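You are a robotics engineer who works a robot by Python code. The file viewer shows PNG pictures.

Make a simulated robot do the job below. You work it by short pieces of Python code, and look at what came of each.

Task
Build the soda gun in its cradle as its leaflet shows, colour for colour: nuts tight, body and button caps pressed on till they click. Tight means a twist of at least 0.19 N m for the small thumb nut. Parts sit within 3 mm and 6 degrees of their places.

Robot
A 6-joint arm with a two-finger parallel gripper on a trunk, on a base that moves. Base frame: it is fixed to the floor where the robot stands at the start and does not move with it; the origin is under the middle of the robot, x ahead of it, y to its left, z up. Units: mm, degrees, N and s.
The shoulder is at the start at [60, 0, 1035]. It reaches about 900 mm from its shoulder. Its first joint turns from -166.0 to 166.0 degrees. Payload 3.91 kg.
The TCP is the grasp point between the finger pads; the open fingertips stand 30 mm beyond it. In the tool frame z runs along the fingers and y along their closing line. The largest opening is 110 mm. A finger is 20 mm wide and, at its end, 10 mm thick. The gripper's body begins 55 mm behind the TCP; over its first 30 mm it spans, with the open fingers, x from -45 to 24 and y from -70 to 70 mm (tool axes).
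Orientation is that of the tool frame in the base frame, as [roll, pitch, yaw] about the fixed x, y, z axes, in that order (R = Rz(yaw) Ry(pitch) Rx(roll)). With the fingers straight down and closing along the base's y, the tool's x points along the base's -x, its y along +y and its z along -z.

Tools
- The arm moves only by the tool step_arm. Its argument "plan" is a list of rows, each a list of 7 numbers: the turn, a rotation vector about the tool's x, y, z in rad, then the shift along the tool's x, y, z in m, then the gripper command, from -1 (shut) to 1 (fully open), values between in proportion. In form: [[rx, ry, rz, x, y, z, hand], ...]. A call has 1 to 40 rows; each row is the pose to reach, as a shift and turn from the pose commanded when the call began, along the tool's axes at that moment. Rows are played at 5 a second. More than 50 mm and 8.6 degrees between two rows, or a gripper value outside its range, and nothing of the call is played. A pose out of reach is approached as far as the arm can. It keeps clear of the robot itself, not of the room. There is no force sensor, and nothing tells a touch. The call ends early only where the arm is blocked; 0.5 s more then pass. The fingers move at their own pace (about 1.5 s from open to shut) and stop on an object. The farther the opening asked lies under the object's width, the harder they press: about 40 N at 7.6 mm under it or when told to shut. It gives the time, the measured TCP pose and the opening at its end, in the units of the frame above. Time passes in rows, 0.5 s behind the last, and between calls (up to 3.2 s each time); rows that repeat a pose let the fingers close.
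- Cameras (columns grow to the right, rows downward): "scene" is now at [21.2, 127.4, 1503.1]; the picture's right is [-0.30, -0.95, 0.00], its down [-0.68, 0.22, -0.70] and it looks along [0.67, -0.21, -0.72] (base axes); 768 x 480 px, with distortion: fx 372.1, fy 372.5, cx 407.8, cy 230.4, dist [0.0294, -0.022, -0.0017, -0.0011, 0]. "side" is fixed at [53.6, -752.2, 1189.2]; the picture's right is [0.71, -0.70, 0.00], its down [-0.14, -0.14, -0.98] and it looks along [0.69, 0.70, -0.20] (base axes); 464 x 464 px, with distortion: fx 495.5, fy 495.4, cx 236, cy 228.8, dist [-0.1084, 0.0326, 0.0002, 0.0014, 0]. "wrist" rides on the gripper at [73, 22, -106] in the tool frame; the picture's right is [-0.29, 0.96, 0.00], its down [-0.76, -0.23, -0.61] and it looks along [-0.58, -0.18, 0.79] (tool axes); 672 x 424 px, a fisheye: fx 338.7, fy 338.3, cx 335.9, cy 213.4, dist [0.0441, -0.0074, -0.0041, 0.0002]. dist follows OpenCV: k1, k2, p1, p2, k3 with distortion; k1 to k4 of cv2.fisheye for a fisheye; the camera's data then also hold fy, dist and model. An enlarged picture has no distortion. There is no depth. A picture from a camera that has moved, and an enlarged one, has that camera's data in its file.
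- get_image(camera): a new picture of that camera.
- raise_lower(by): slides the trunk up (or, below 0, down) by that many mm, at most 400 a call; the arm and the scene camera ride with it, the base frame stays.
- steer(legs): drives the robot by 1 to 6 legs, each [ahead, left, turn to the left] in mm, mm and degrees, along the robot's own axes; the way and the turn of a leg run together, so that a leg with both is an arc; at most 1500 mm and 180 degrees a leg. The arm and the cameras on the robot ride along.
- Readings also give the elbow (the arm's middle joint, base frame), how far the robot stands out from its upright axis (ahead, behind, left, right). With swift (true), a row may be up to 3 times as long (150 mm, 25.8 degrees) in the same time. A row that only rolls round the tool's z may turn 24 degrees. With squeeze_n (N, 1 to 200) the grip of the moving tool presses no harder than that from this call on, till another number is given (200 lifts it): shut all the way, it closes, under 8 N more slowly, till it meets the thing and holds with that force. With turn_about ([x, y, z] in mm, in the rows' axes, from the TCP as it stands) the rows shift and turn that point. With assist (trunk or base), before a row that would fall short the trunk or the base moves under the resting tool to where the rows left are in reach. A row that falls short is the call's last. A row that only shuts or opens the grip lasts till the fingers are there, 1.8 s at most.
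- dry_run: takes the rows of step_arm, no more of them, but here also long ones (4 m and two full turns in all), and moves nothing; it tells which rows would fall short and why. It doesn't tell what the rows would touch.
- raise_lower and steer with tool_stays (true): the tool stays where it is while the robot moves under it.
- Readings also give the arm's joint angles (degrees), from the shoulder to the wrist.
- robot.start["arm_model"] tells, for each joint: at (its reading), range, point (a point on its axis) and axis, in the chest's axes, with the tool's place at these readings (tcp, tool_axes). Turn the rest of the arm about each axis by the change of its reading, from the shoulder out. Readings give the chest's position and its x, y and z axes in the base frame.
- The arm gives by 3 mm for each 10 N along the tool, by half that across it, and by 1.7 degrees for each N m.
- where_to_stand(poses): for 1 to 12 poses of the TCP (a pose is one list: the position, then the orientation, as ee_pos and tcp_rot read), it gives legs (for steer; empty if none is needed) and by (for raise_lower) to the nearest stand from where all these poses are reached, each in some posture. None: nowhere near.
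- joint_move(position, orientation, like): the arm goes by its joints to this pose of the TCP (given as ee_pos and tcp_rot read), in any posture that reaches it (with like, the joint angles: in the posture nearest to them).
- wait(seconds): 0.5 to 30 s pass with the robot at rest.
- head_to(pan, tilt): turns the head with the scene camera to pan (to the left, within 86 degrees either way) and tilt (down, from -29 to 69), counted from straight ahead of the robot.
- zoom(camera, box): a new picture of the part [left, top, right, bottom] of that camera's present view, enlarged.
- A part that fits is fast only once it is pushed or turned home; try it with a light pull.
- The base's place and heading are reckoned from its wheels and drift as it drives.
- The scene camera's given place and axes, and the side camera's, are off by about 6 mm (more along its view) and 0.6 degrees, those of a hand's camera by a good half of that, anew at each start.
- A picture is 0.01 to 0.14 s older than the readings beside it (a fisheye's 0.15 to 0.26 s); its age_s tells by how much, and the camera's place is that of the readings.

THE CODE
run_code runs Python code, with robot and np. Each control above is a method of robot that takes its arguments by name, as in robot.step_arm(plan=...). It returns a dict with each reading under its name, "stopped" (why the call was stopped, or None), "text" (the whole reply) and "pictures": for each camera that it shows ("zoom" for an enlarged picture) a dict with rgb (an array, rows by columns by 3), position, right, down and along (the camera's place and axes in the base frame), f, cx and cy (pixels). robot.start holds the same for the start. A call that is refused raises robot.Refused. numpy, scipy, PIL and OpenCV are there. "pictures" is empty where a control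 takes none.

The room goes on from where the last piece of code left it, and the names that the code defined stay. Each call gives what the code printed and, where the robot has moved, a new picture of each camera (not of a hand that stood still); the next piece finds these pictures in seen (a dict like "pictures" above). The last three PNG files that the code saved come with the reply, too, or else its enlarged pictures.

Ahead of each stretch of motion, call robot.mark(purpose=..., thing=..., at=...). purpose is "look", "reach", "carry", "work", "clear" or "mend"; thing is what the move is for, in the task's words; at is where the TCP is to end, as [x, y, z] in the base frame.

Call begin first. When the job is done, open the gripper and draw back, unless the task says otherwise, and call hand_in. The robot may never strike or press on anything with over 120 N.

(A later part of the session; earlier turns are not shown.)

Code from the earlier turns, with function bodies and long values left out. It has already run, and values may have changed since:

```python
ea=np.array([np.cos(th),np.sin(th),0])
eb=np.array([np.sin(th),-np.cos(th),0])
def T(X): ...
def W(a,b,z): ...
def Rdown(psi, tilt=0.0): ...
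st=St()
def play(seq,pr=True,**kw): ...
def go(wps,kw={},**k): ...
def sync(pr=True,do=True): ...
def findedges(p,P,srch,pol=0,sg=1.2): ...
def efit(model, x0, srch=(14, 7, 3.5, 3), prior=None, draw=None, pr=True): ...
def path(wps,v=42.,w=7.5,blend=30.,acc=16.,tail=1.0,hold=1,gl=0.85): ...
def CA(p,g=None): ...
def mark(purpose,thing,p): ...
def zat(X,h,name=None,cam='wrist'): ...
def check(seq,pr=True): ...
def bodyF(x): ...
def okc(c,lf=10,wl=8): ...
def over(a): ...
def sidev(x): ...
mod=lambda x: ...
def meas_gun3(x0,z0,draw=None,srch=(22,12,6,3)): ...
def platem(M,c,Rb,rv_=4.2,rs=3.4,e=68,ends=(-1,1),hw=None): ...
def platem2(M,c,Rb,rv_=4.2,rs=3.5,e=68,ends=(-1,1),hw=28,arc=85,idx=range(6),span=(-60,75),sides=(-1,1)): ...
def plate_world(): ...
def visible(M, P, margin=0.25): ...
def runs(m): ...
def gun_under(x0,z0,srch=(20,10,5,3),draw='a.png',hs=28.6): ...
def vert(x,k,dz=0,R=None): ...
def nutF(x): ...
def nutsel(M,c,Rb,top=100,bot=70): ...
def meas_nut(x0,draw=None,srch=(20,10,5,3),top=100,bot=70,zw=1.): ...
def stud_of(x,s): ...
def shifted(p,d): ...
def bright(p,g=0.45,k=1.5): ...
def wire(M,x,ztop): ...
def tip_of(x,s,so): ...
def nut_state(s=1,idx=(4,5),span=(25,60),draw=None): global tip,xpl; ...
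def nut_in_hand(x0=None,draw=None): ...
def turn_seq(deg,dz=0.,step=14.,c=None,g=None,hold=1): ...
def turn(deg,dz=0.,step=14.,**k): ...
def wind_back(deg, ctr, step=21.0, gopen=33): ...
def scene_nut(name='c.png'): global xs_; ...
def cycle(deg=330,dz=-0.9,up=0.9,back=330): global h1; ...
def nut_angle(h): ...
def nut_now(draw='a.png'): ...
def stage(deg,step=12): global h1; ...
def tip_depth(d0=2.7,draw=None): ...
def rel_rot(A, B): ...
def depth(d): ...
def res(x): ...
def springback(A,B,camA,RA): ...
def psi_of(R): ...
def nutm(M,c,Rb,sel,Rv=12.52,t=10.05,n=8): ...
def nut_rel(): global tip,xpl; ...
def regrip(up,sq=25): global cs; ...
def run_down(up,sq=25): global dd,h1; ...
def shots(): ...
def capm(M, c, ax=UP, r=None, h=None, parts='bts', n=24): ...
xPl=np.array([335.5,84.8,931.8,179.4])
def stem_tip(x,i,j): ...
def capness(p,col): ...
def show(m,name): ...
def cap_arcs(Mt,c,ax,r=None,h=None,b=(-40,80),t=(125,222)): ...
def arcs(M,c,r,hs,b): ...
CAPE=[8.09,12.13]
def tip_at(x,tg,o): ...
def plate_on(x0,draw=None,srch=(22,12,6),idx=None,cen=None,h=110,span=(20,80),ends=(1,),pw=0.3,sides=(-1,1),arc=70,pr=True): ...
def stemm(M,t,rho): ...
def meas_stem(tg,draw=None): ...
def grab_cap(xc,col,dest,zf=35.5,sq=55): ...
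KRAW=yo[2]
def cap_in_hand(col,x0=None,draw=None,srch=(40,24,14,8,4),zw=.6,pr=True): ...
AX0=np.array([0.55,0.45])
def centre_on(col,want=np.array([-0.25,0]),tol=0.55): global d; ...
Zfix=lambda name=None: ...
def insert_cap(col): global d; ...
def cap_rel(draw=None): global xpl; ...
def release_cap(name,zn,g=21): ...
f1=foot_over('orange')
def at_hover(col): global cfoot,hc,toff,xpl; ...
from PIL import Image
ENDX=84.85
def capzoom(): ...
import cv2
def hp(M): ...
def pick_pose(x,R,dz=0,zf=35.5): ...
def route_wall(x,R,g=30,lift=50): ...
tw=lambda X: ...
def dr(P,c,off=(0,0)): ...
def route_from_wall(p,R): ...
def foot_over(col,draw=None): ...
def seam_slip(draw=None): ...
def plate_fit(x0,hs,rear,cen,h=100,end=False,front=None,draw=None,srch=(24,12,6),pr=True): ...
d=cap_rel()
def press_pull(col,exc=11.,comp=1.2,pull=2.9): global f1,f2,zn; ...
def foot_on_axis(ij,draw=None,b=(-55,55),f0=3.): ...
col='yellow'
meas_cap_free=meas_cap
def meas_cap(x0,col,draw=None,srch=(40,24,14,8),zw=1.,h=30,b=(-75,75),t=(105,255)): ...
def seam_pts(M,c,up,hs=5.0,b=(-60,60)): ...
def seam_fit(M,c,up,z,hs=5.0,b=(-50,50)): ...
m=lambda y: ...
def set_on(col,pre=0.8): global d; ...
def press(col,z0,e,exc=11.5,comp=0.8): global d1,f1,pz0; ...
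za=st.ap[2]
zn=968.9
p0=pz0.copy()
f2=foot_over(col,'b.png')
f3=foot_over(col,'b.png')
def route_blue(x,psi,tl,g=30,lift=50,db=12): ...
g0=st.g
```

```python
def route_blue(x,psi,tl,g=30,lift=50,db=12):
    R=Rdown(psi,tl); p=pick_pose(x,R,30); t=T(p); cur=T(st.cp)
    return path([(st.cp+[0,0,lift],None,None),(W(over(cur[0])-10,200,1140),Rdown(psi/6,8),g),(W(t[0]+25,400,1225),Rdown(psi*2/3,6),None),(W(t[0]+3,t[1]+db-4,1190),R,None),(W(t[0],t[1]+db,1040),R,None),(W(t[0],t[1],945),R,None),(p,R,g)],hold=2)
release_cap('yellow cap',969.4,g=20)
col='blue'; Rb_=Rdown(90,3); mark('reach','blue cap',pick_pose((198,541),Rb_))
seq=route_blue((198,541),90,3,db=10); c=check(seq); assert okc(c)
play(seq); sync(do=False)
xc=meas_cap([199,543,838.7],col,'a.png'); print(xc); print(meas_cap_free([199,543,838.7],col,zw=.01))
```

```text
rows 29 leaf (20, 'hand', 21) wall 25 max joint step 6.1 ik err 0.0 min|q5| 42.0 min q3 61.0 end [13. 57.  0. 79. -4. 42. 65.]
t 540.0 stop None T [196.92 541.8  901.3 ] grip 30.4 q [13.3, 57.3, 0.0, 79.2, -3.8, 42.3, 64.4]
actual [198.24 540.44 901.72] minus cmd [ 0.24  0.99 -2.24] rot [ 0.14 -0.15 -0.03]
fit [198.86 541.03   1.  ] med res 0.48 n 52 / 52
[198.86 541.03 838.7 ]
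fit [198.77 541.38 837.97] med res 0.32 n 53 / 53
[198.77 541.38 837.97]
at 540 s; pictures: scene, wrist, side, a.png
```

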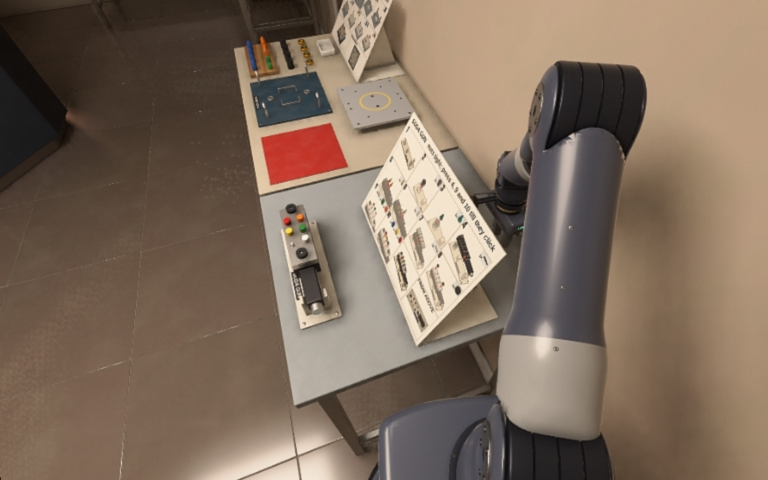

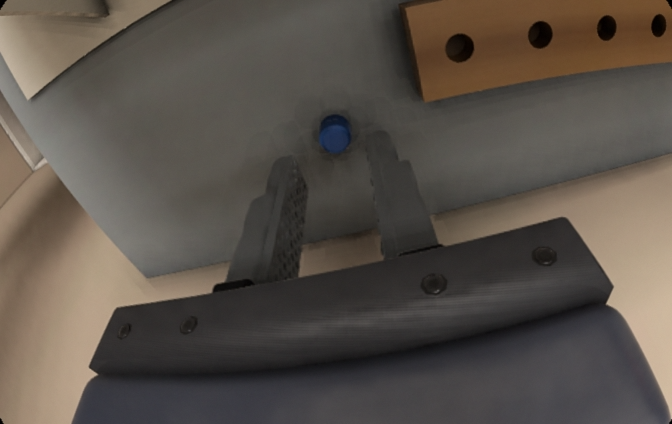

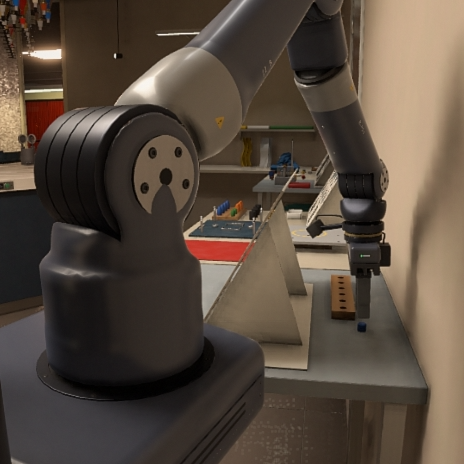

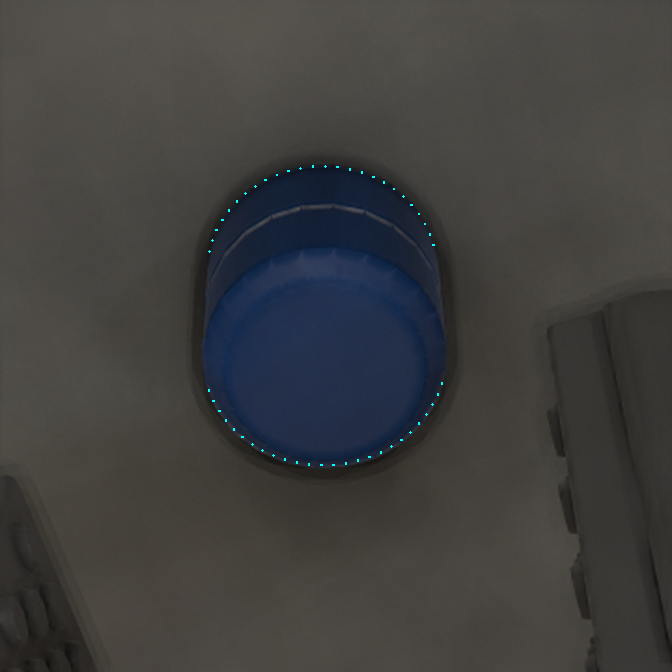

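```python
tg=(2,-1); dest=stem_tip(xPl,*tg)+[0,0,30]
ok=grab_cap(xc,col,dest,zf=35.2); print(ok)
if ok:
    sync(do=False); print(st.capc, st.capz); hc=np.r_[st.capc,0,0]
    Mr=capzoom(); Image.fromarray(Mr['rgb']).save('a.png')
    for z in (33,34,35,36): print(z,seam_fit(Mr,st.capc,st.capz,z,hs=5.7))
    S=CA(zat(st.ap+st.aR@np.array([0,0,22.]),25,cam='side'))
    im=np.clip((S['rgb']/255.)**0.6*330,0,255).astype(np.uint8); im=cv2.resize(im,None,fx=2,fy=2,interpolation=cv2.INTER_CUBIC); Image.fromarray(im).save('c.png')
```

```text
t 541.3 stop None T [200.09 541.04 874.9 ] grip 23.5 q [13.0, 60.8, 0.0, 78.2, -4.1, 39.8, 65.0]
actual [198.73 539.51 874.6 ] minus cmd [ 0.01  0.91 -1.5 ] rot [ 0.22 -0.16  0.03]
fit [196.97 543.15   0.99] med res 0.44 n 52 / 52
off in tool [-2.21 -1.66  0.85]
t 542.0 stop None T [197.62 540.58 875.  ] grip 14.8 q [13.2, 60.5, 0.0, 78.8, -4.1, 39.2, 64.8]
True
actual [198.17 540.82 874.12] minus cmd [ 0.95  2.23 -1.98] rot [-0.05 -0.03 -0.02]
[-1.9  -0.   36.04] [-0.05 -0.   -1.  ]
33 (array([-0.54,  0.44]), np.float64(0.5635325397133215))
34 (array([-1.03,  0.29]), np.float64(0.5398576404223832))
35 (array([-1.53,  0.13]), np.float64(0.4800072385592671))
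36 (array([-2.03, -0.02]), np.float64(0.4709746999897675))
at 542 s; pictures: scene, wrist, side, b.png, a.png, c.png
```

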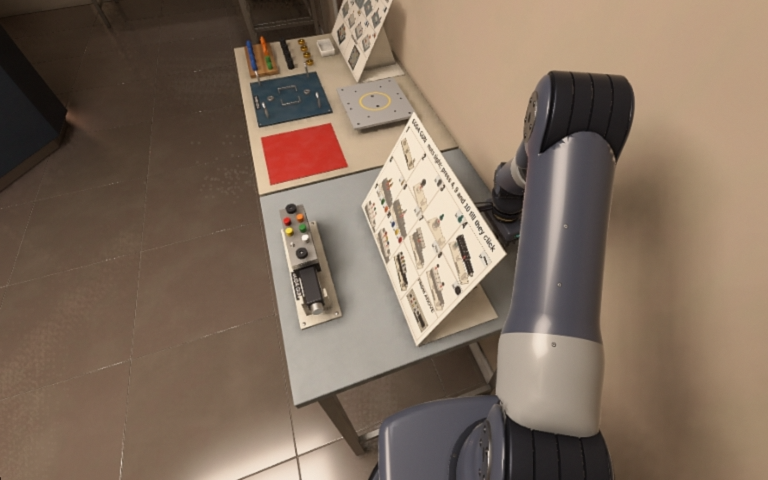

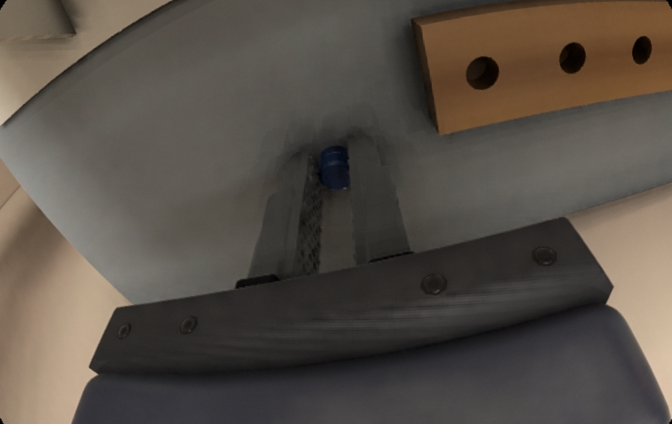

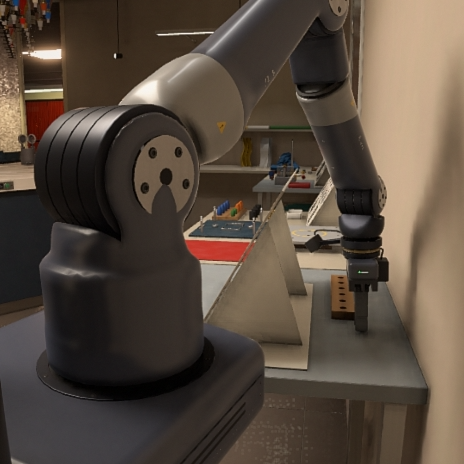

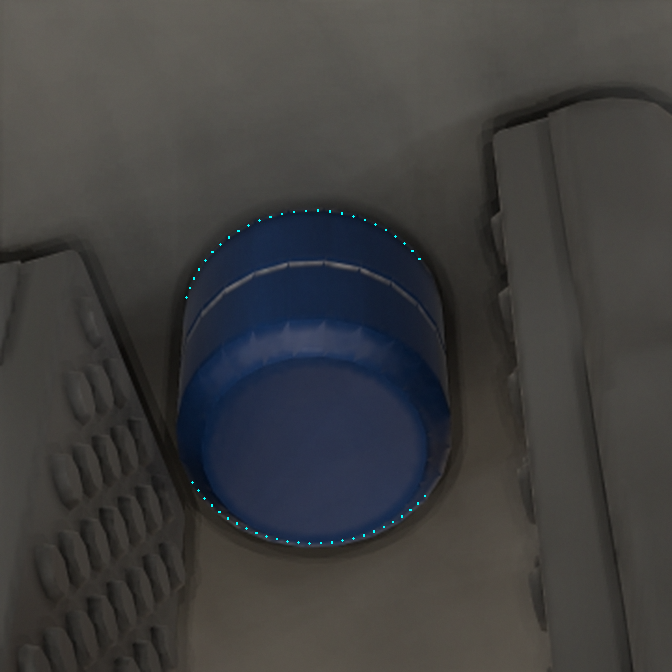

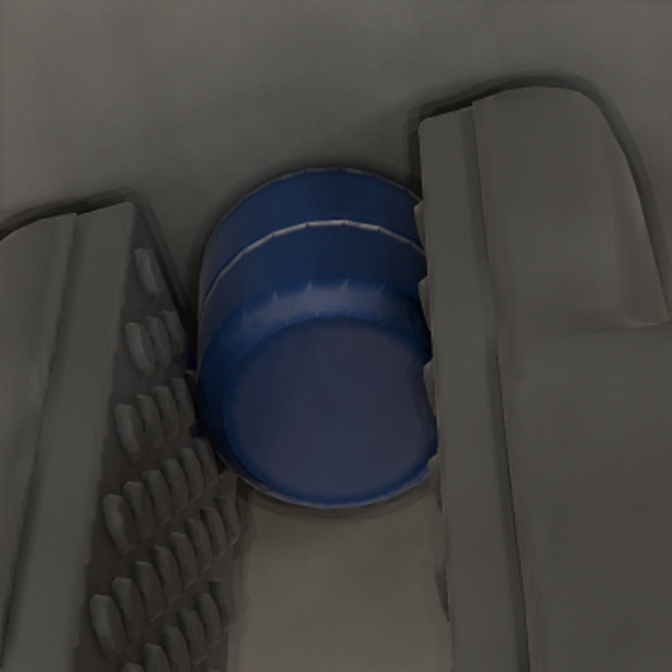

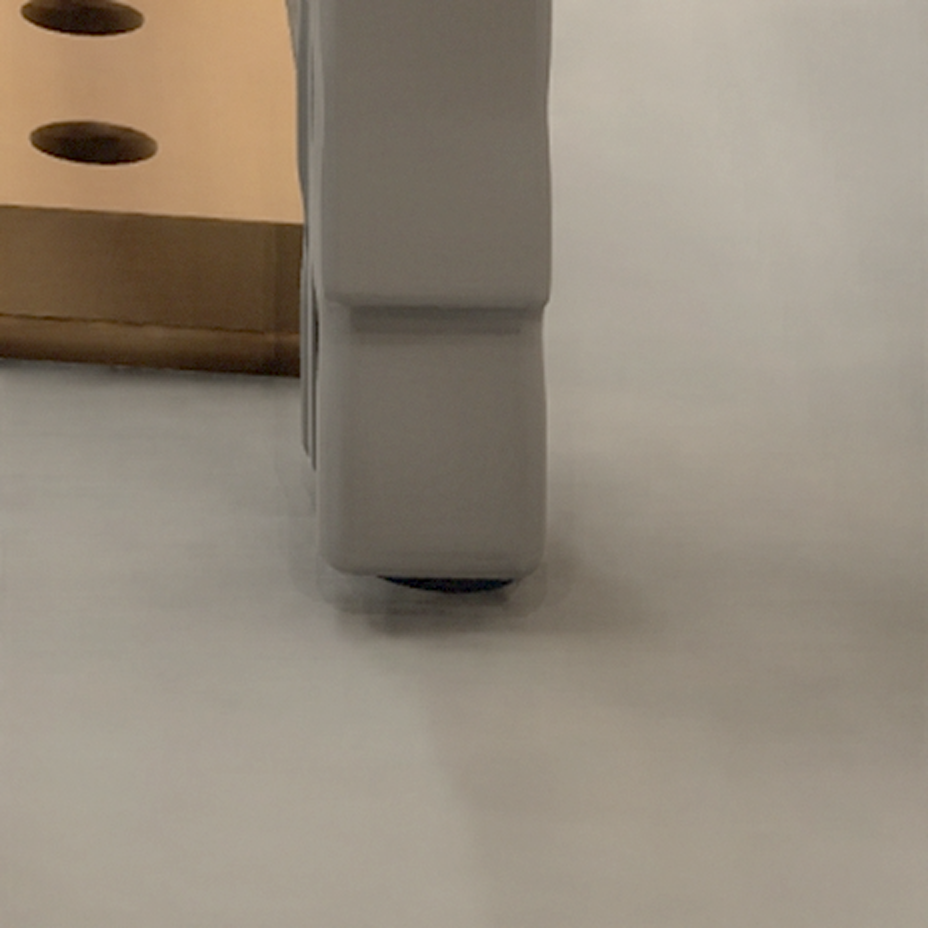

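```python
hc=np.array([-1.92,-0.05,35.9,0,0]); st.capc=hc[:3].copy(); cfoot=hc[:3].copy(); Rp=Rdown(0,3)
ph=stem_tip(xPl,*tg)+[0,0,21]+0.5*ea+0.4*eb-Rp@st.capc; t=T(ph); cur=T(st.cp); print(t)
seq=path([(W(cur[0],cur[1]+2,945),None,None),(W(cur[0],cur[1]+11,1040),None,None),(W(cur[0]+3,cur[1]+8,1195),None,None),(W(cur[0]+25,400,1235),Rdown(60,3),None),(W(t[0]-10,200,1160),Rdown(12,3),None),(ph+[0,0,55],Rp,None),(ph,Rp,None)],hold=2)
c=check(seq); assert okc(c)
play(seq); sync(do=False)
Mref=capzoom(); print(seam_fit(Mref,hc[:3],st.capz,35.9,hs=5.7))
m=lambda y:cap_arcs(Mref,np.r_[y,35.9],st.capz,CAPE[0]*KRAW,CAPE[1]*KRAW,b=(-55,55))[:1]; y=efit(m,hc[:2],srch=(10,6,4,3)); show(m(y),'a.png')
xpl=plate_fit(xPl,hs=[(2,-1)],rear=[(38,80)],cen=55,h=105,end=True,draw='b.png')
toff=meas_stem(tg,'c.png'); print('foot-tip',T(st.ap+st.aR@cfoot)-T(tip_at(xpl,tg,toff)))
```

```text
[300.05  70.49 996.85]
rows 30 leaf (25, 'hand', 3) wall 25 max joint step 6.2 ik err 0.0 min|q5| 40.0 min q3 58.0 end [-38.  56.   0.  59.  -1.  61.  23.]
t 548.7 stop None T [300.18  70.2  997.1 ] grip 14.8 q [-37.7, 56.2, 0.0, 59.9, -1.1, 61.1, 23.2]
actual [299.44  70.94 996.55] minus cmd [-0.61  0.46 -0.3 ] rot [ 0.09 -0.19  0.  ]
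(array([-1.99, -0.07]), np.float64(0.42640839518146834))
fit [-1.69 -0.04] med res 0.48 n 23 / 26
fit [333.96  86.29 932.32 179.05] med res 0.1 n 109 / 109
fit [0.73 0.09] med res 0.99 n 32 / 32
foot-tip [ 0.67 -0.98 20.08]
at 549 s; pictures: scene, wrist, side, a.png, b.png, c.png
```

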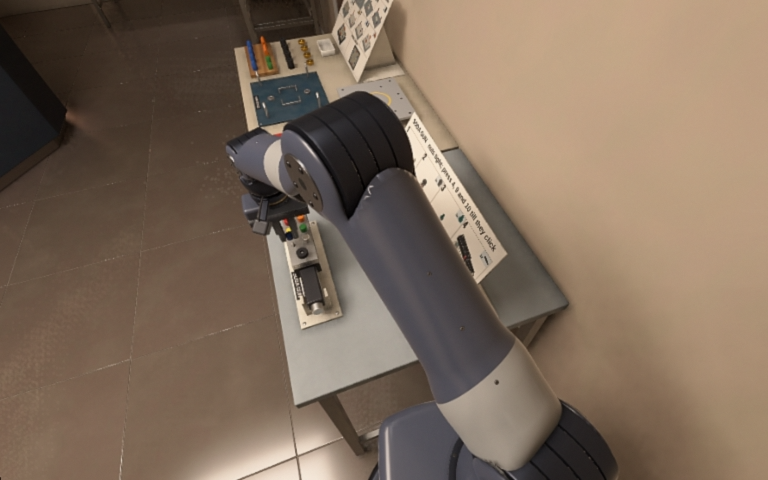

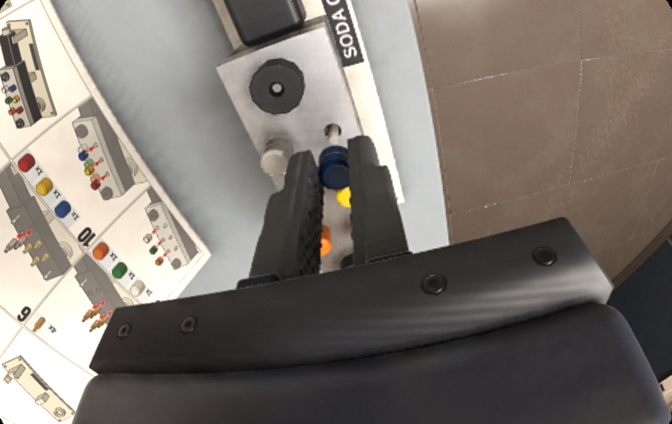

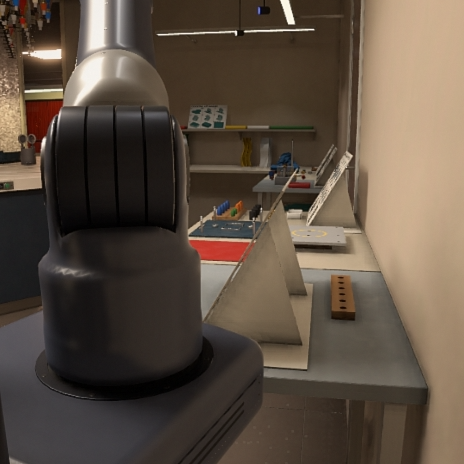

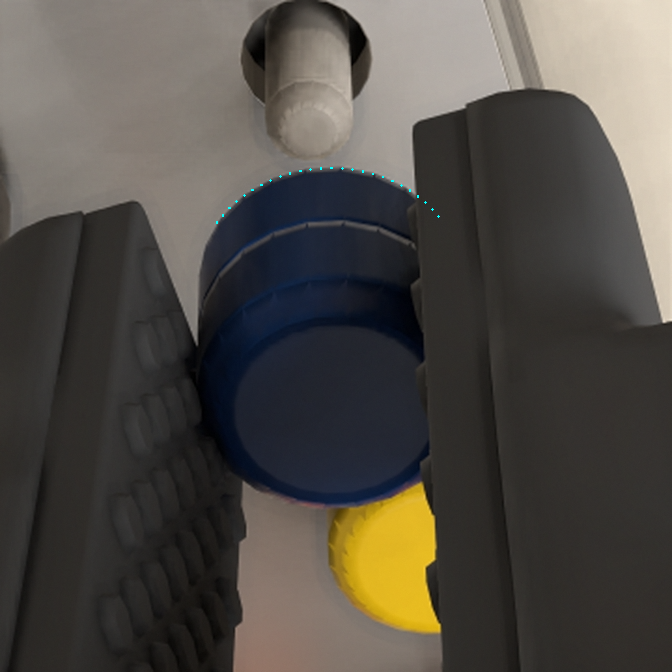

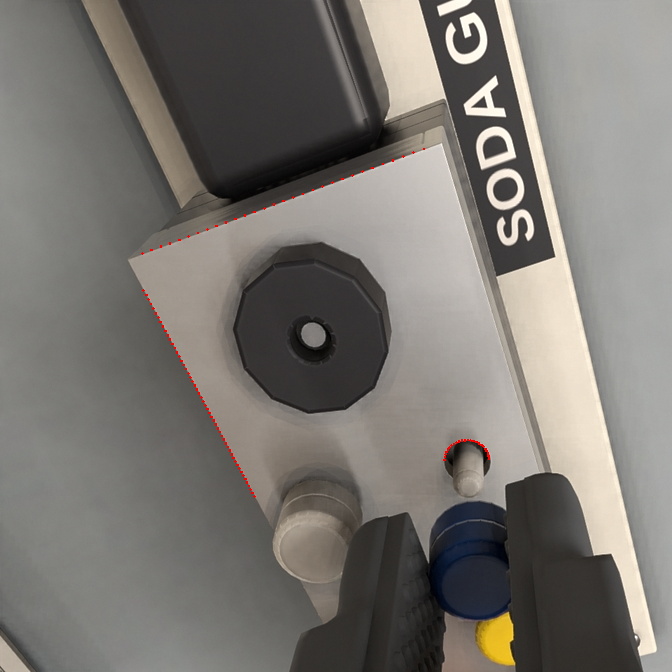

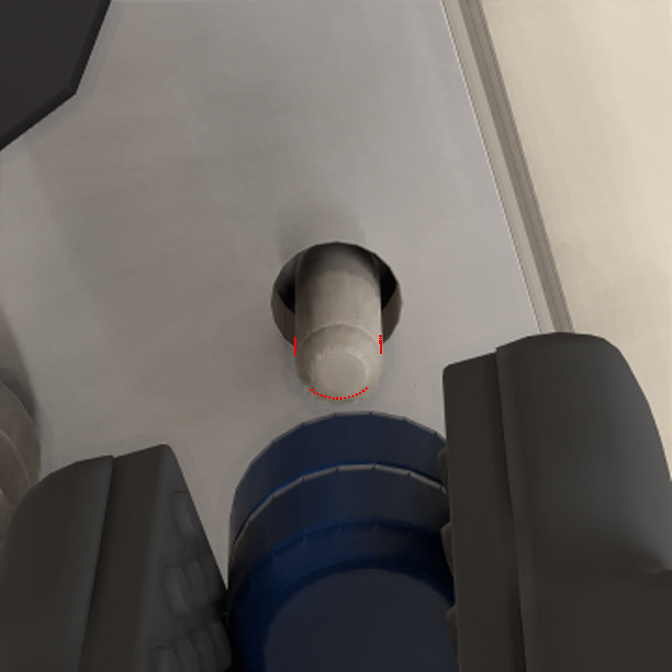

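```python
toff=np.array([1.1,0.12,8.38]); hc[:2]=[-1.8,-0.05]; cfoot=hc[:3].copy(); Mref=capzoom()
plate_fit_h=plate_fit; xref=xpl.copy()
def plate_fit(x0,draw=None,pr=True,**k):
    x0=np.array(x0[:4],float); x0[3]=179.05; c,Rb=bodyF(x0); M=CA(zat(c+Rb[:,0]*62,90))
    def m(x,fr=True):
        c,Rb=bodyF(x); yb=Rb[:,1]*np.sign(Rb[:,1]@eb)
        o=[(M,c+Rb[:,0]*ENDX+np.linspace(-24,24,40)[:,None]*yb,0),(M,c+yb*27.96+np.linspace(42,80,40)[:,None]*Rb[:,0],0)]
        if fr: o.append((M,c-yb*WF+np.linspace(52,80,40)[:,None]*Rb[:,0],0))
        return o
    y=efit(lambda y:m([y[0],y[1],x0[2],x0[3]],False),x0[:2],srch=(24,12,6),pr=False)
    return efit(m,[y[0],y[1],x0[2],x0[3]],srch=(6,4,3),draw=draw,prior=lambda x:[(x[2]-x0[2])*.3,(x[3]-179.05)*4],pr=pr)
WF=27.96; PF={}
for dz in (-1.2,0,1.2): print(plate_fit(xref+[1,-1,dz,0],draw='b.png',pr=False)-xref)
```

```text
[ 0.03  0.03 -0.19 -0.03]
[ 0.02  0.03 -0.19 -0.03]
[-0.43 -1.1   2.56 -0.03]
at 549 s; pictures: b.png
```

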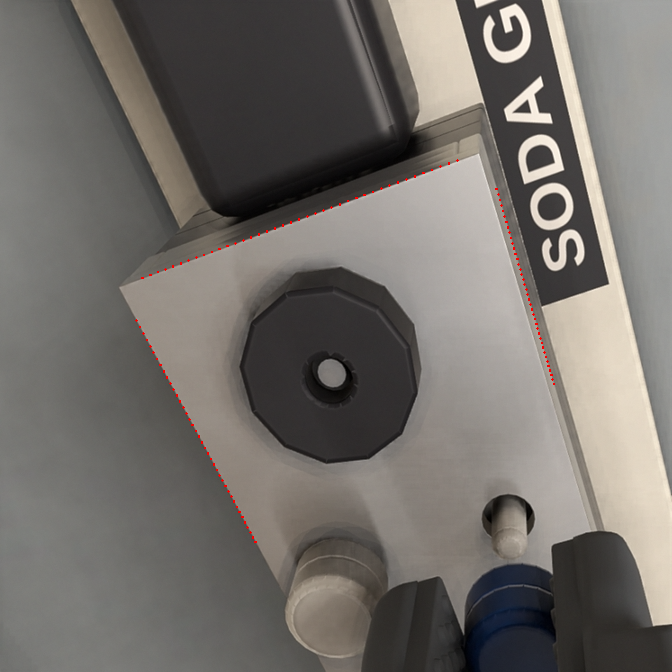

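```python
def plate_fit(x0,draw=None,pr=True,**k):
    x0=np.array(x0[:4],float); x0[3]=179.05; c,Rb=bodyF(x0); M=CA(zat(c+Rb[:,0]*62,90))
    def m(x,fr=True):
        c,Rb=bodyF(x); yb=Rb[:,1]*np.sign(Rb[:,1]@eb)
        o=[(M,c+Rb[:,0]*ENDX+np.linspace(-24,24,40)[:,None]*yb,0),(M,c+yb*27.96+np.linspace(42,80,40)[:,None]*Rb[:,0],0)]
        if fr: o.append((M,c-yb*WF+np.linspace(52,80,40)[:,None]*Rb[:,0],0))
        return o
    # walk outward from inside the plate to the first strong step
    for dz in (-4,-3,-2,-1,0,1,2):
        y=efit(lambda y:m([y[0],y[1],x0[2]+dz,x0[3]],False),x0[:2],srch=(30,12,6),pr=False)
        E,N,wt=findedges(M,m([y[0],y[1],x0[2]+dz,x0[3]])[2][1],3,0)
        if (wt>0).mean()>.7: break
    return efit(m,[y[0],y[1],x0[2]+dz,x0[3]],srch=(4,3,3),draw=draw,prior=lambda x:[(x[2]-x0[2])*.3,(x[3]-179.05)*4],pr=pr)
R_=[plate_fit(xref+[1,-1,dz,0],draw='b.png',pr=False)-xref for dz in (-1.2,0,1.2)]; print(np.array(R_))
if np.abs(np.array(R_)).max()<.4:
    xpl=xref.copy(); ok=set_on(col,pre=1.2); print(ok,T(st.cp),d[:2]+toff[:2]-AX0)
```

```text
[[ 0.03  0.03 -0.19 -0.03]
 [ 0.03  0.03 -0.19 -0.03]
 [ 0.02  0.05 -0.25 -0.02]]
t 550.0 stop None T [300.26  71.34 978.6 ] grip 14.8 q [-37.6, 57.7, 0.0, 60.3, -1.2, 59.2, 23.1]
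actual [299.    71.08 979.37] minus cmd [-0.87  0.79 -0.2 ] rot [ 0.09 -0.1   0.04]
fit [333.92  84.52 931.66 179.01] med res 0.09 n 122 / 122
foot-tip [-0.15  0.88  3.56]
t 551.1 stop None T [299.57  71.47 971.4 ] grip 14.8 q [-37.6, 58.3, 0.0, 60.6, -1.0, 58.2, 23.0]
actual [299.73  71.35 970.4 ] minus cmd [-0.25  1.67 -1.81] rot [ 0.33 -0.09 -0.09]
fit [335.29  85.19 929.71 179.15] med res 0.06 n 122 / 122
foot-tip [-0.82  0.41 -3.45]
cap foot over plate 4.96 slip in pads 0.03 match 0.58 3 plate z - hand offset 931.5
actual [299.73  71.35 970.4 ] minus cmd [-0.25  1.67 -1.81] rot [ 0.33 -0.09 -0.09]
fit [335.29  85.17 929.76 179.15] med res 0.08 n 122 / 122
foot-tip [-0.82  0.43 -3.5 ]
True [299.98  69.68 972.21] [-0.27  0.1 ]
at 551 s; pictures: scene, wrist, side, b.png, c.png
```

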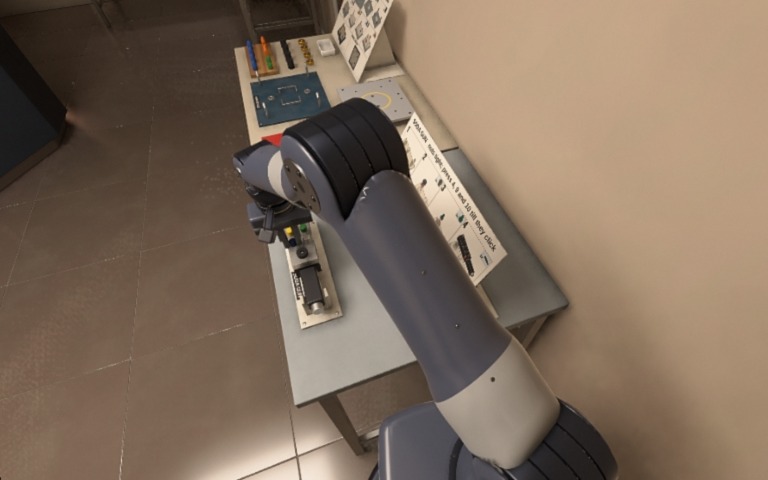

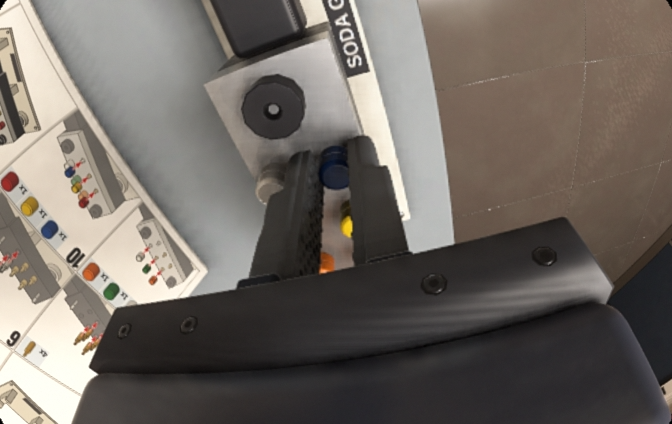

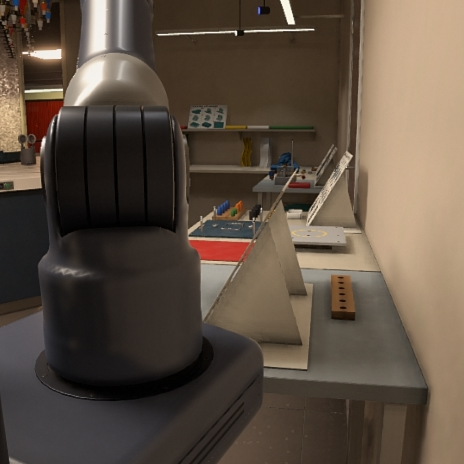

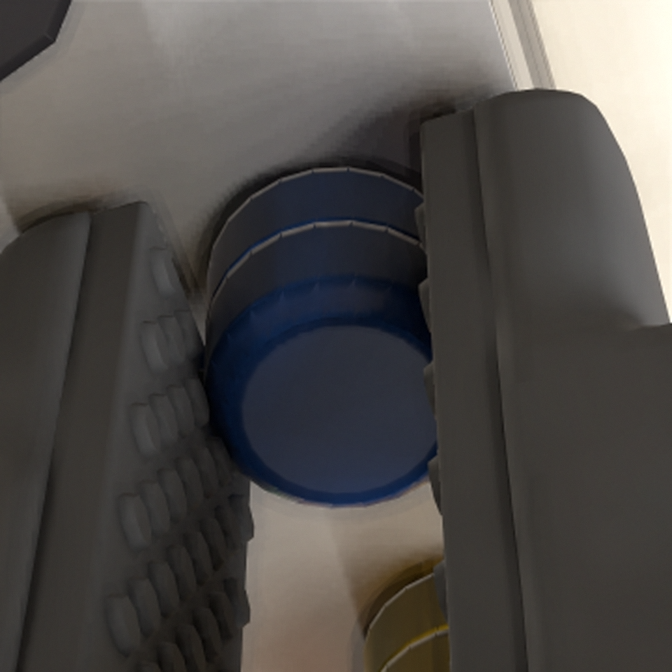

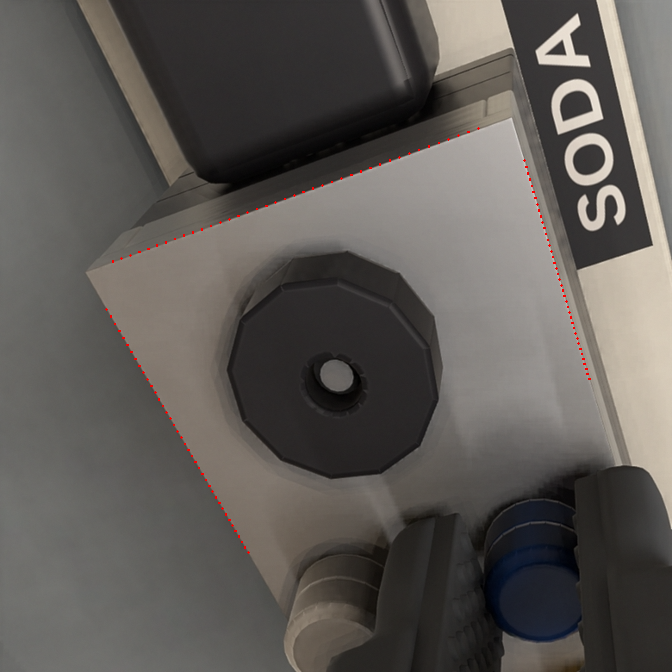

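```python
press(col,975.9,[0,0.1],exc=11.5,comp=1.2); foot_on_axis((2,1)); print(d1,T(st.cp))
```

```text
t 552.4 stop None T [300.37  72.25 971.6 ] grip 14.8 q [-37.7, 58.4, 0.0, 60.8, -1.4, 57.3, 23.4]
actual [300.06  71.39 971.  ] minus cmd [ 1.28  1.81 11.6 ] rot [0.21 0.68 0.03]
fit [335.58  85.22 931.57 179.01] med res 0.1 n 122 / 122
foot-tip [-0.26  0.41 -4.66]
cap foot over plate 3.94 slip in pads 0.22 match 0.65 2 plate z - hand offset 920.0
(2, -1) foot arc [0.04 3.86] top arc [0.34 3.31] view angle 31.7
(2, 1) foot arc [0.07 3.54] top arc [0.02 3.67] view angle 35.4
[-0.26  0.41 -4.66] [298.78  69.58 959.4 ]
at 552 s; pictures: scene, wrist, side, a.png
```

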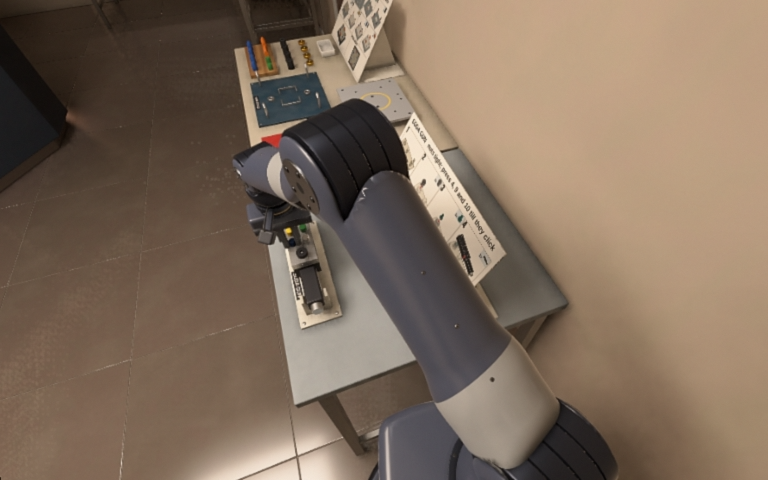

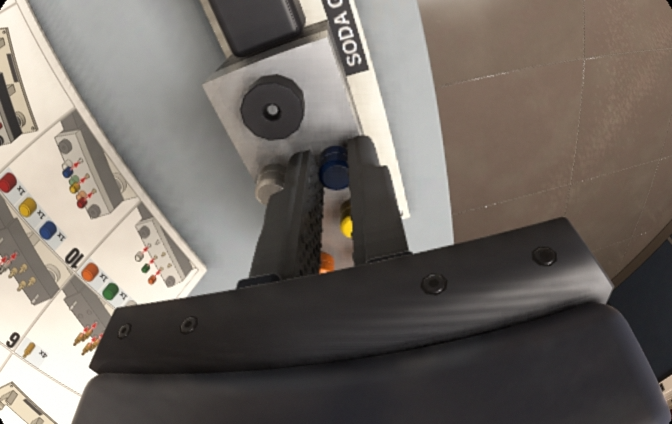

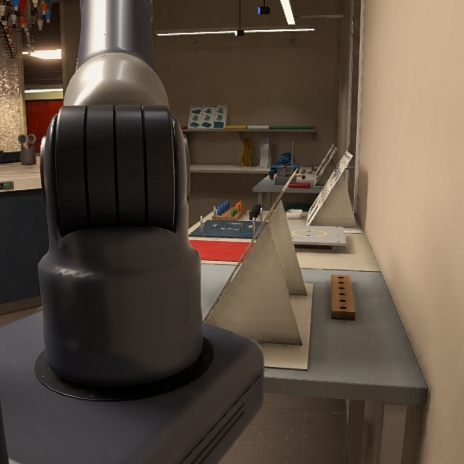

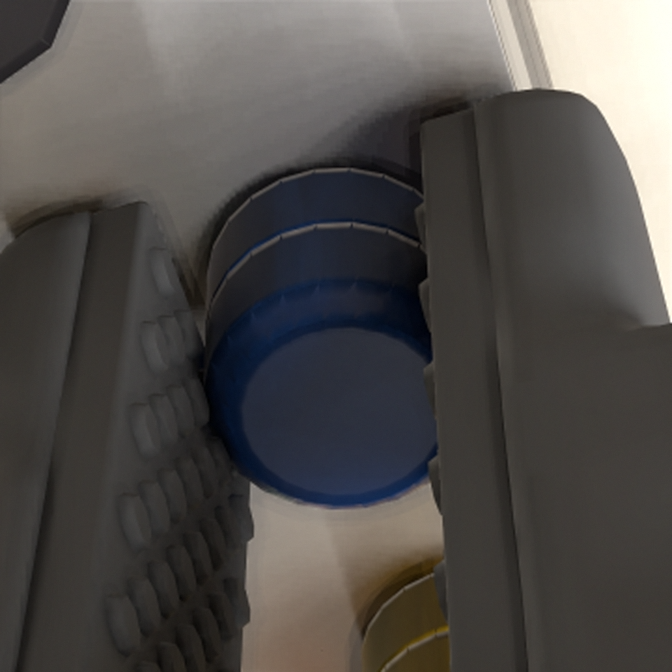

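```python
za=st.ap[2]; zn=971.2; p0=pz0.copy(); p0[2]=zn
go([(p0,None,None),(p0+[0,0,3.35],None,None)],v=6,blend=.3,hold=3); f2=foot_over(col,'b.png')
print('rose by',round(f2-f1,2),'hand by reading',round(st.ap[2]-za,2), T(st.cp))
```

```text
t 553.9 stop None T [299.46  70.92 972.2 ] grip 14.8 q [-37.7, 58.3, 0.0, 60.5, -1.2, 58.4, 23.2]
actual [300.3   70.61 971.98] minus cmd [ 0.33  1.03 -2.57] rot [ 0.16 -0.07 -0.05]
fit [335.42  84.54 931.67 179.09] med res 0.09 n 122 / 122
foot-tip [-0.35  0.4  -3.82]
cap foot over plate 5.26 slip in pads 0.71 match 0.7 2 plate z - hand offset 934.2
rose by 1.32 hand by reading 0.98 [299.98  69.58 974.55]
at 554 s; pictures: scene, wrist, side, b.png
```

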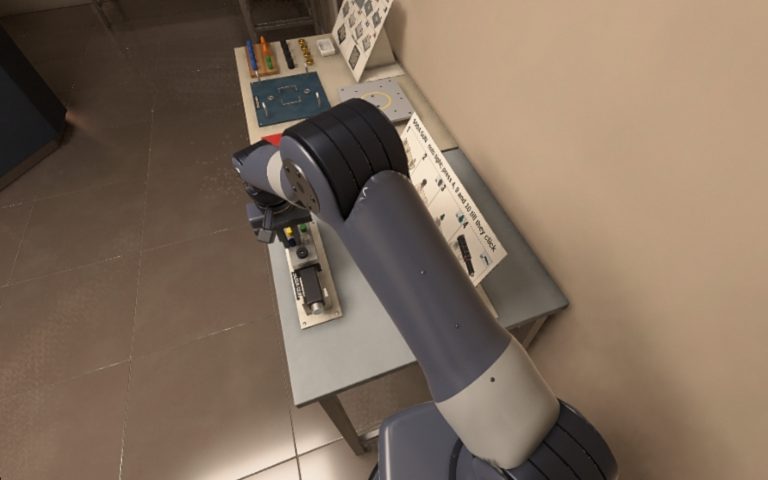

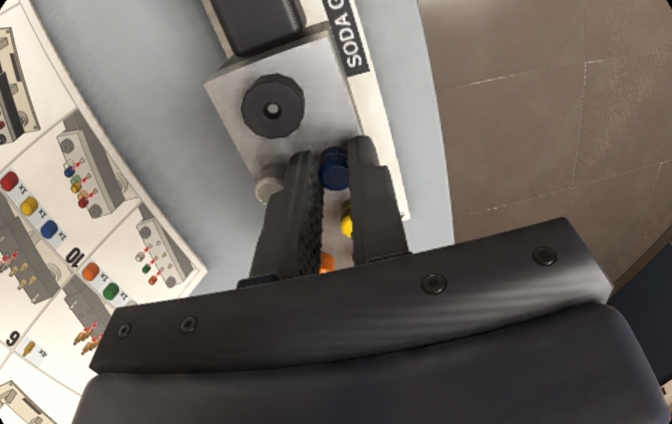

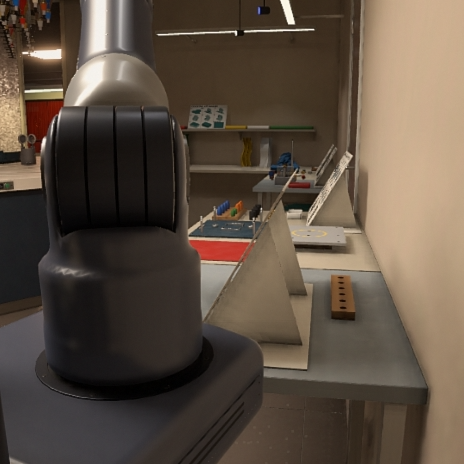

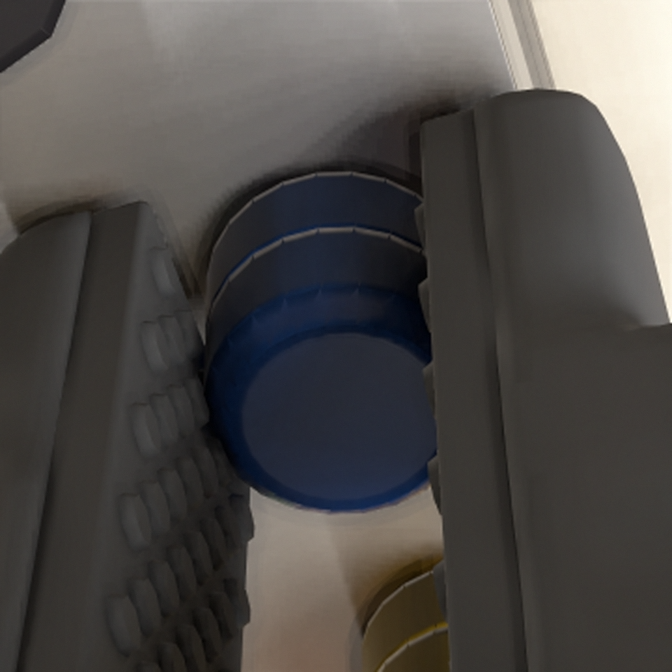

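```python
release_cap('blue cap',zn+0.2,g=20)
pe=W(300,85,1130); mark('clear','soda gun',pe)
seq=path([(st.cp+[0,0,45],None,20),(W(300,80,1080),None,45),(pe,None,70)],hold=2); c=check(seq); assert okc(c)
play(seq); sync(do=False)
zat(W(335,85,935),95,'a.png')
zat(W(290,85,900),75,'b.png',cam='scene')
```

```text
rows 11 leaf (175, 'tip', 0) wall 272 max joint step 4.4 ik err 0.0 min|q5| 59.0 min q3 53.0 end [-36.  46.   0.  53.  -1.  77.  22.]
t 557.3 stop None T [ 300.01   85.65 1131.4 ] grip 69.7 q [-36.3, 46.3, 0.0, 53.5, -0.9, 77.4, 21.4]
actual [ 300.02   86.01 1130.32] minus cmd [0.02 1.01 0.32] rot [ 0.15 -0.13  0.07]
at 557 s; pictures: scene, wrist, side, a.png, b.png
```

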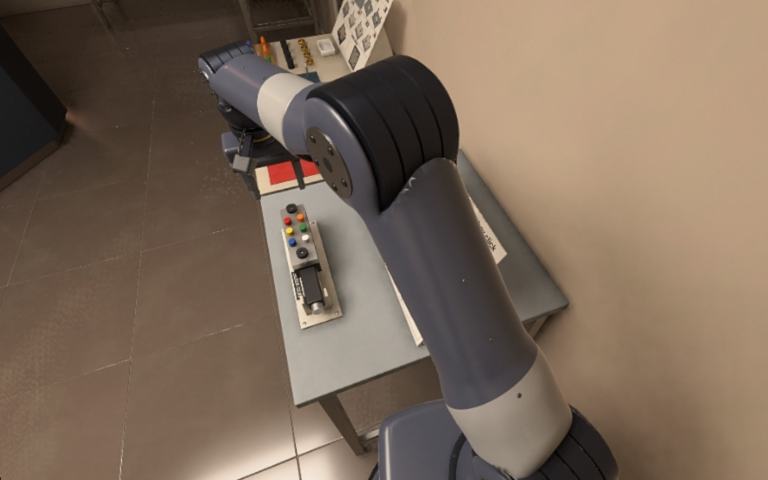

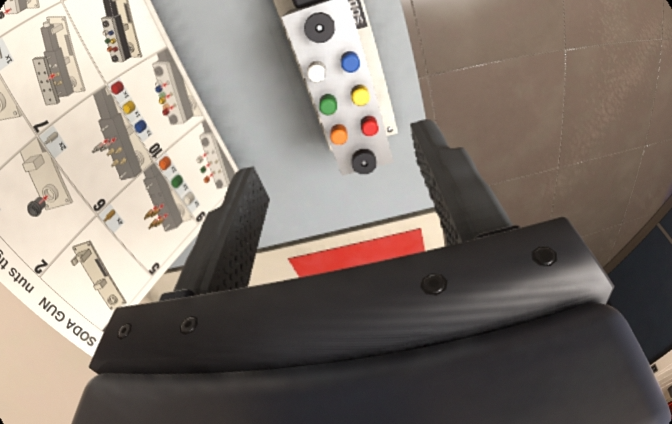

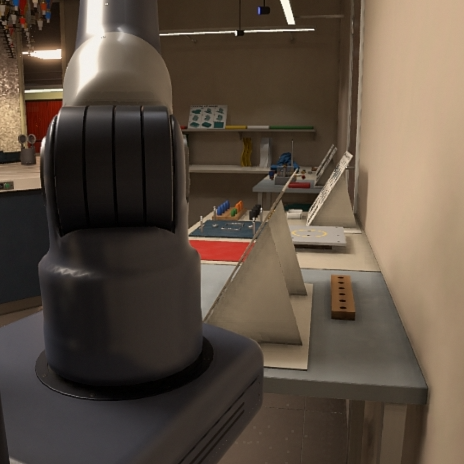

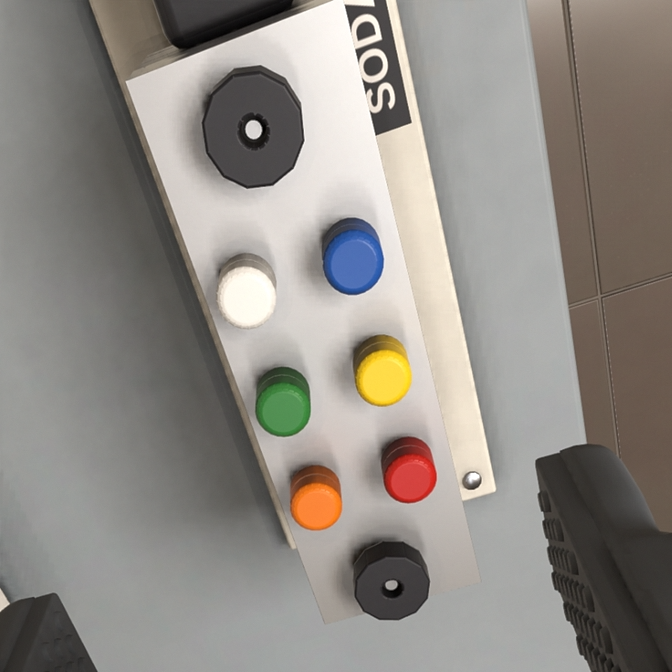

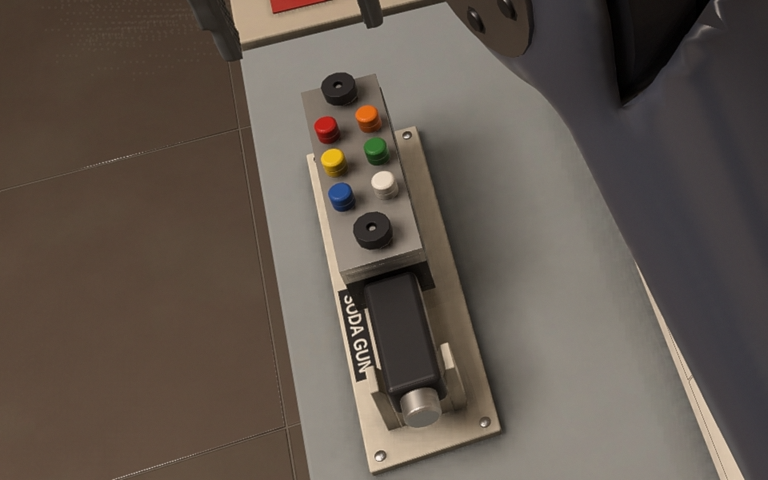

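```python
x0=xPl.copy() if hasattr(xPl,'copy') else np.array(xPl); x0=np.array(x0,float); x0[3]=179.05
c,Rb=bodyF(x0); M=CA(zat(c+Rb[:,0]*10,90))
def m(x):
    c,Rb=bodyF(x); yb=Rb[:,1]*np.sign(Rb[:,1]@eb)
    return [(M,c+Rb[:,0]*ENDX+np.linspace(-24,24,40)[:,None]*yb,0),(M,c+yb*27.96+np.linspace(-70,80,60)[:,None]*Rb[:,0],0),(M,c-yb*27.96+np.linspace(-70,80,60)[:,None]*Rb[:,0],0)]
xpl=efit(m,x0,srch=(8,5,3),prior=lambda x:[(x[2]-931.8)*1.],draw='a.png')
for j in (1,-1):
    for i in (0,1,2): foot_on_axis((i,j),f0=3.5)
r=robot.zoom(camera='wrist',box=[70,0,210,130]); Image.fromarray(r['pictures']['zoom']['rgb']).rotate(-105,expand=True).save('b.png')
r=robot.zoom(camera='wrist',box=[0,0,250,330]); Image.fromarray(r['pictures']['zoom']['rgb']).rotate(-120,expand=True).save('c.png')
```

```text
fit [335.24  84.46 931.01 178.99] med res 0.15 n 158 / 161
(0, 1) foot arc [-0.1   4.67] top arc [-0.18  4.06] view angle 26.5
(1, 1) foot arc [0.25 3.74] top arc [-0.2   3.74] view angle 21.6
(2, 1) foot arc [-0.22  2.55] top arc [-0.97  0.5 ] view angle 16.4
(0, -1) foot arc [0.31 4.61] top arc [0.22 4.03] view angle 25.8
(1, -1) foot arc [0.59 3.78] top arc [0.16 3.99] view angle 20.6
(2, -1) foot arc [0.19 4.44] top arc [-0.17  4.05] view angle 15.0
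at 557 s; pictures: a.png, b.png, c.png
```

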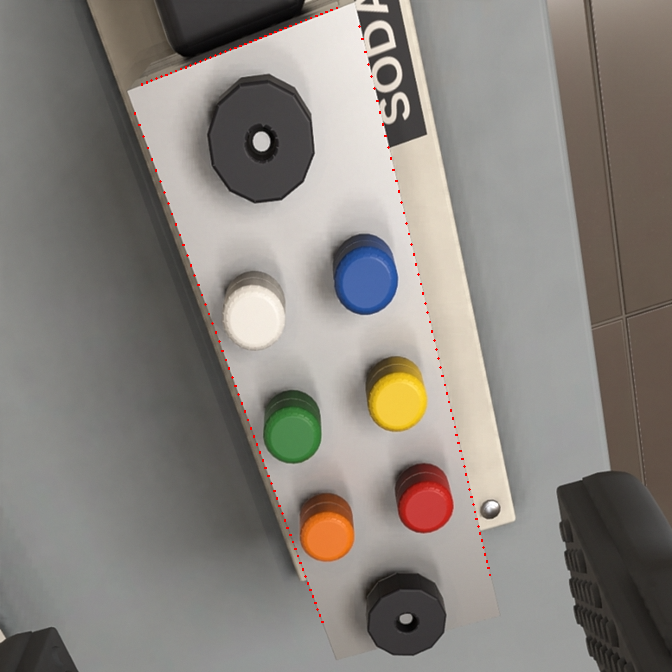

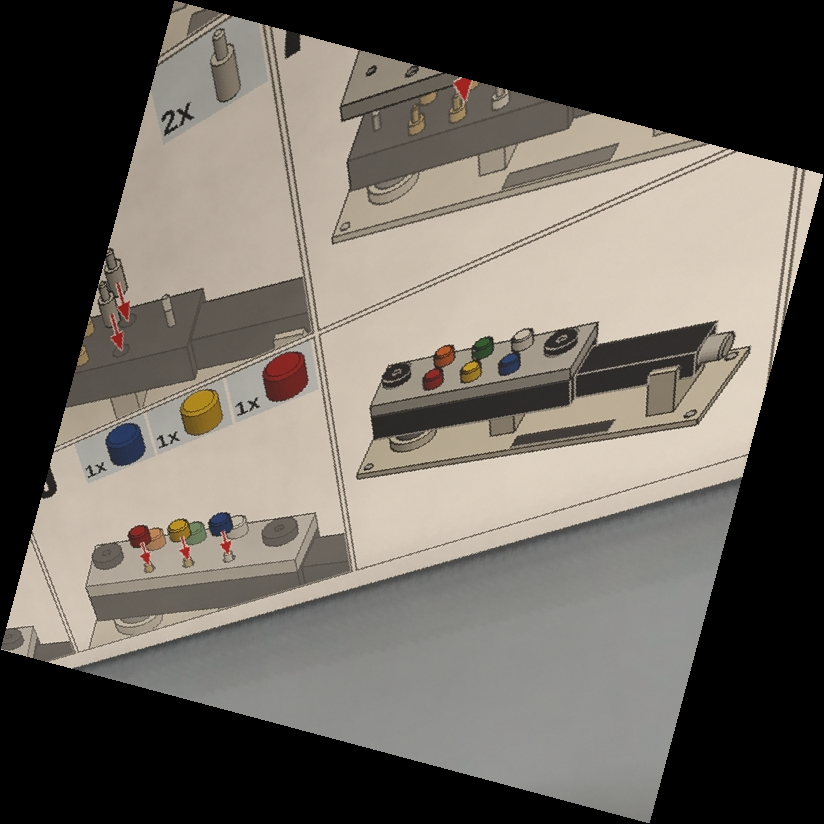

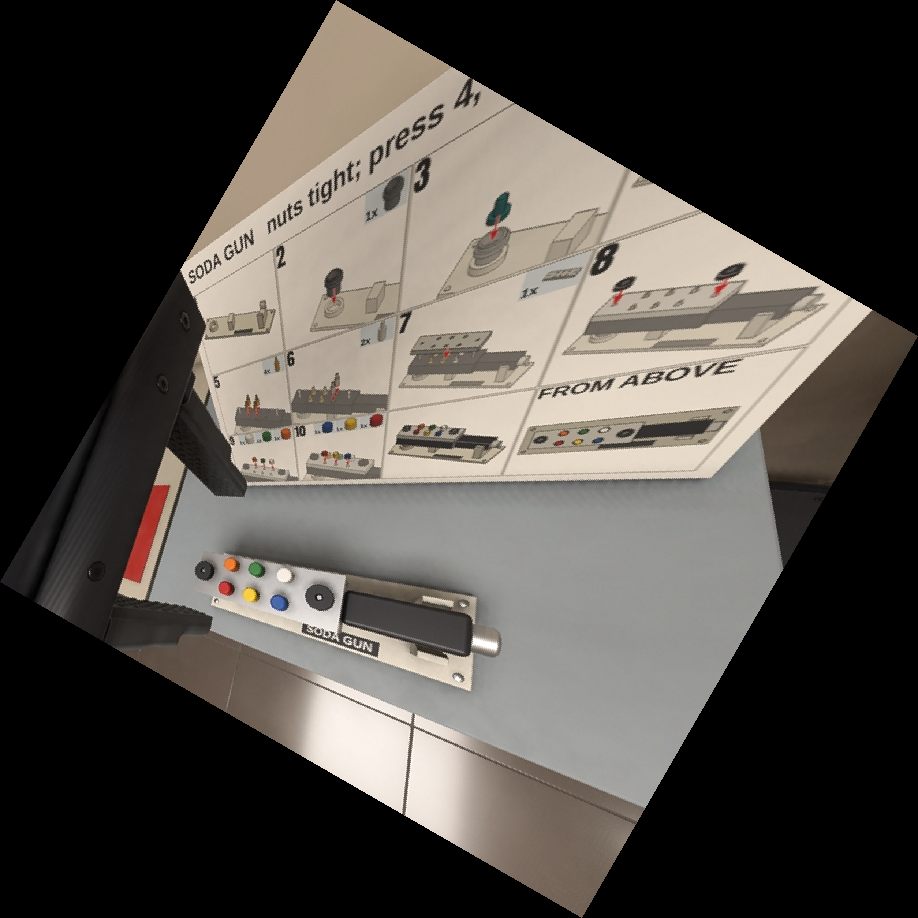

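Request:
hand_in()

```text
Handed in.
```

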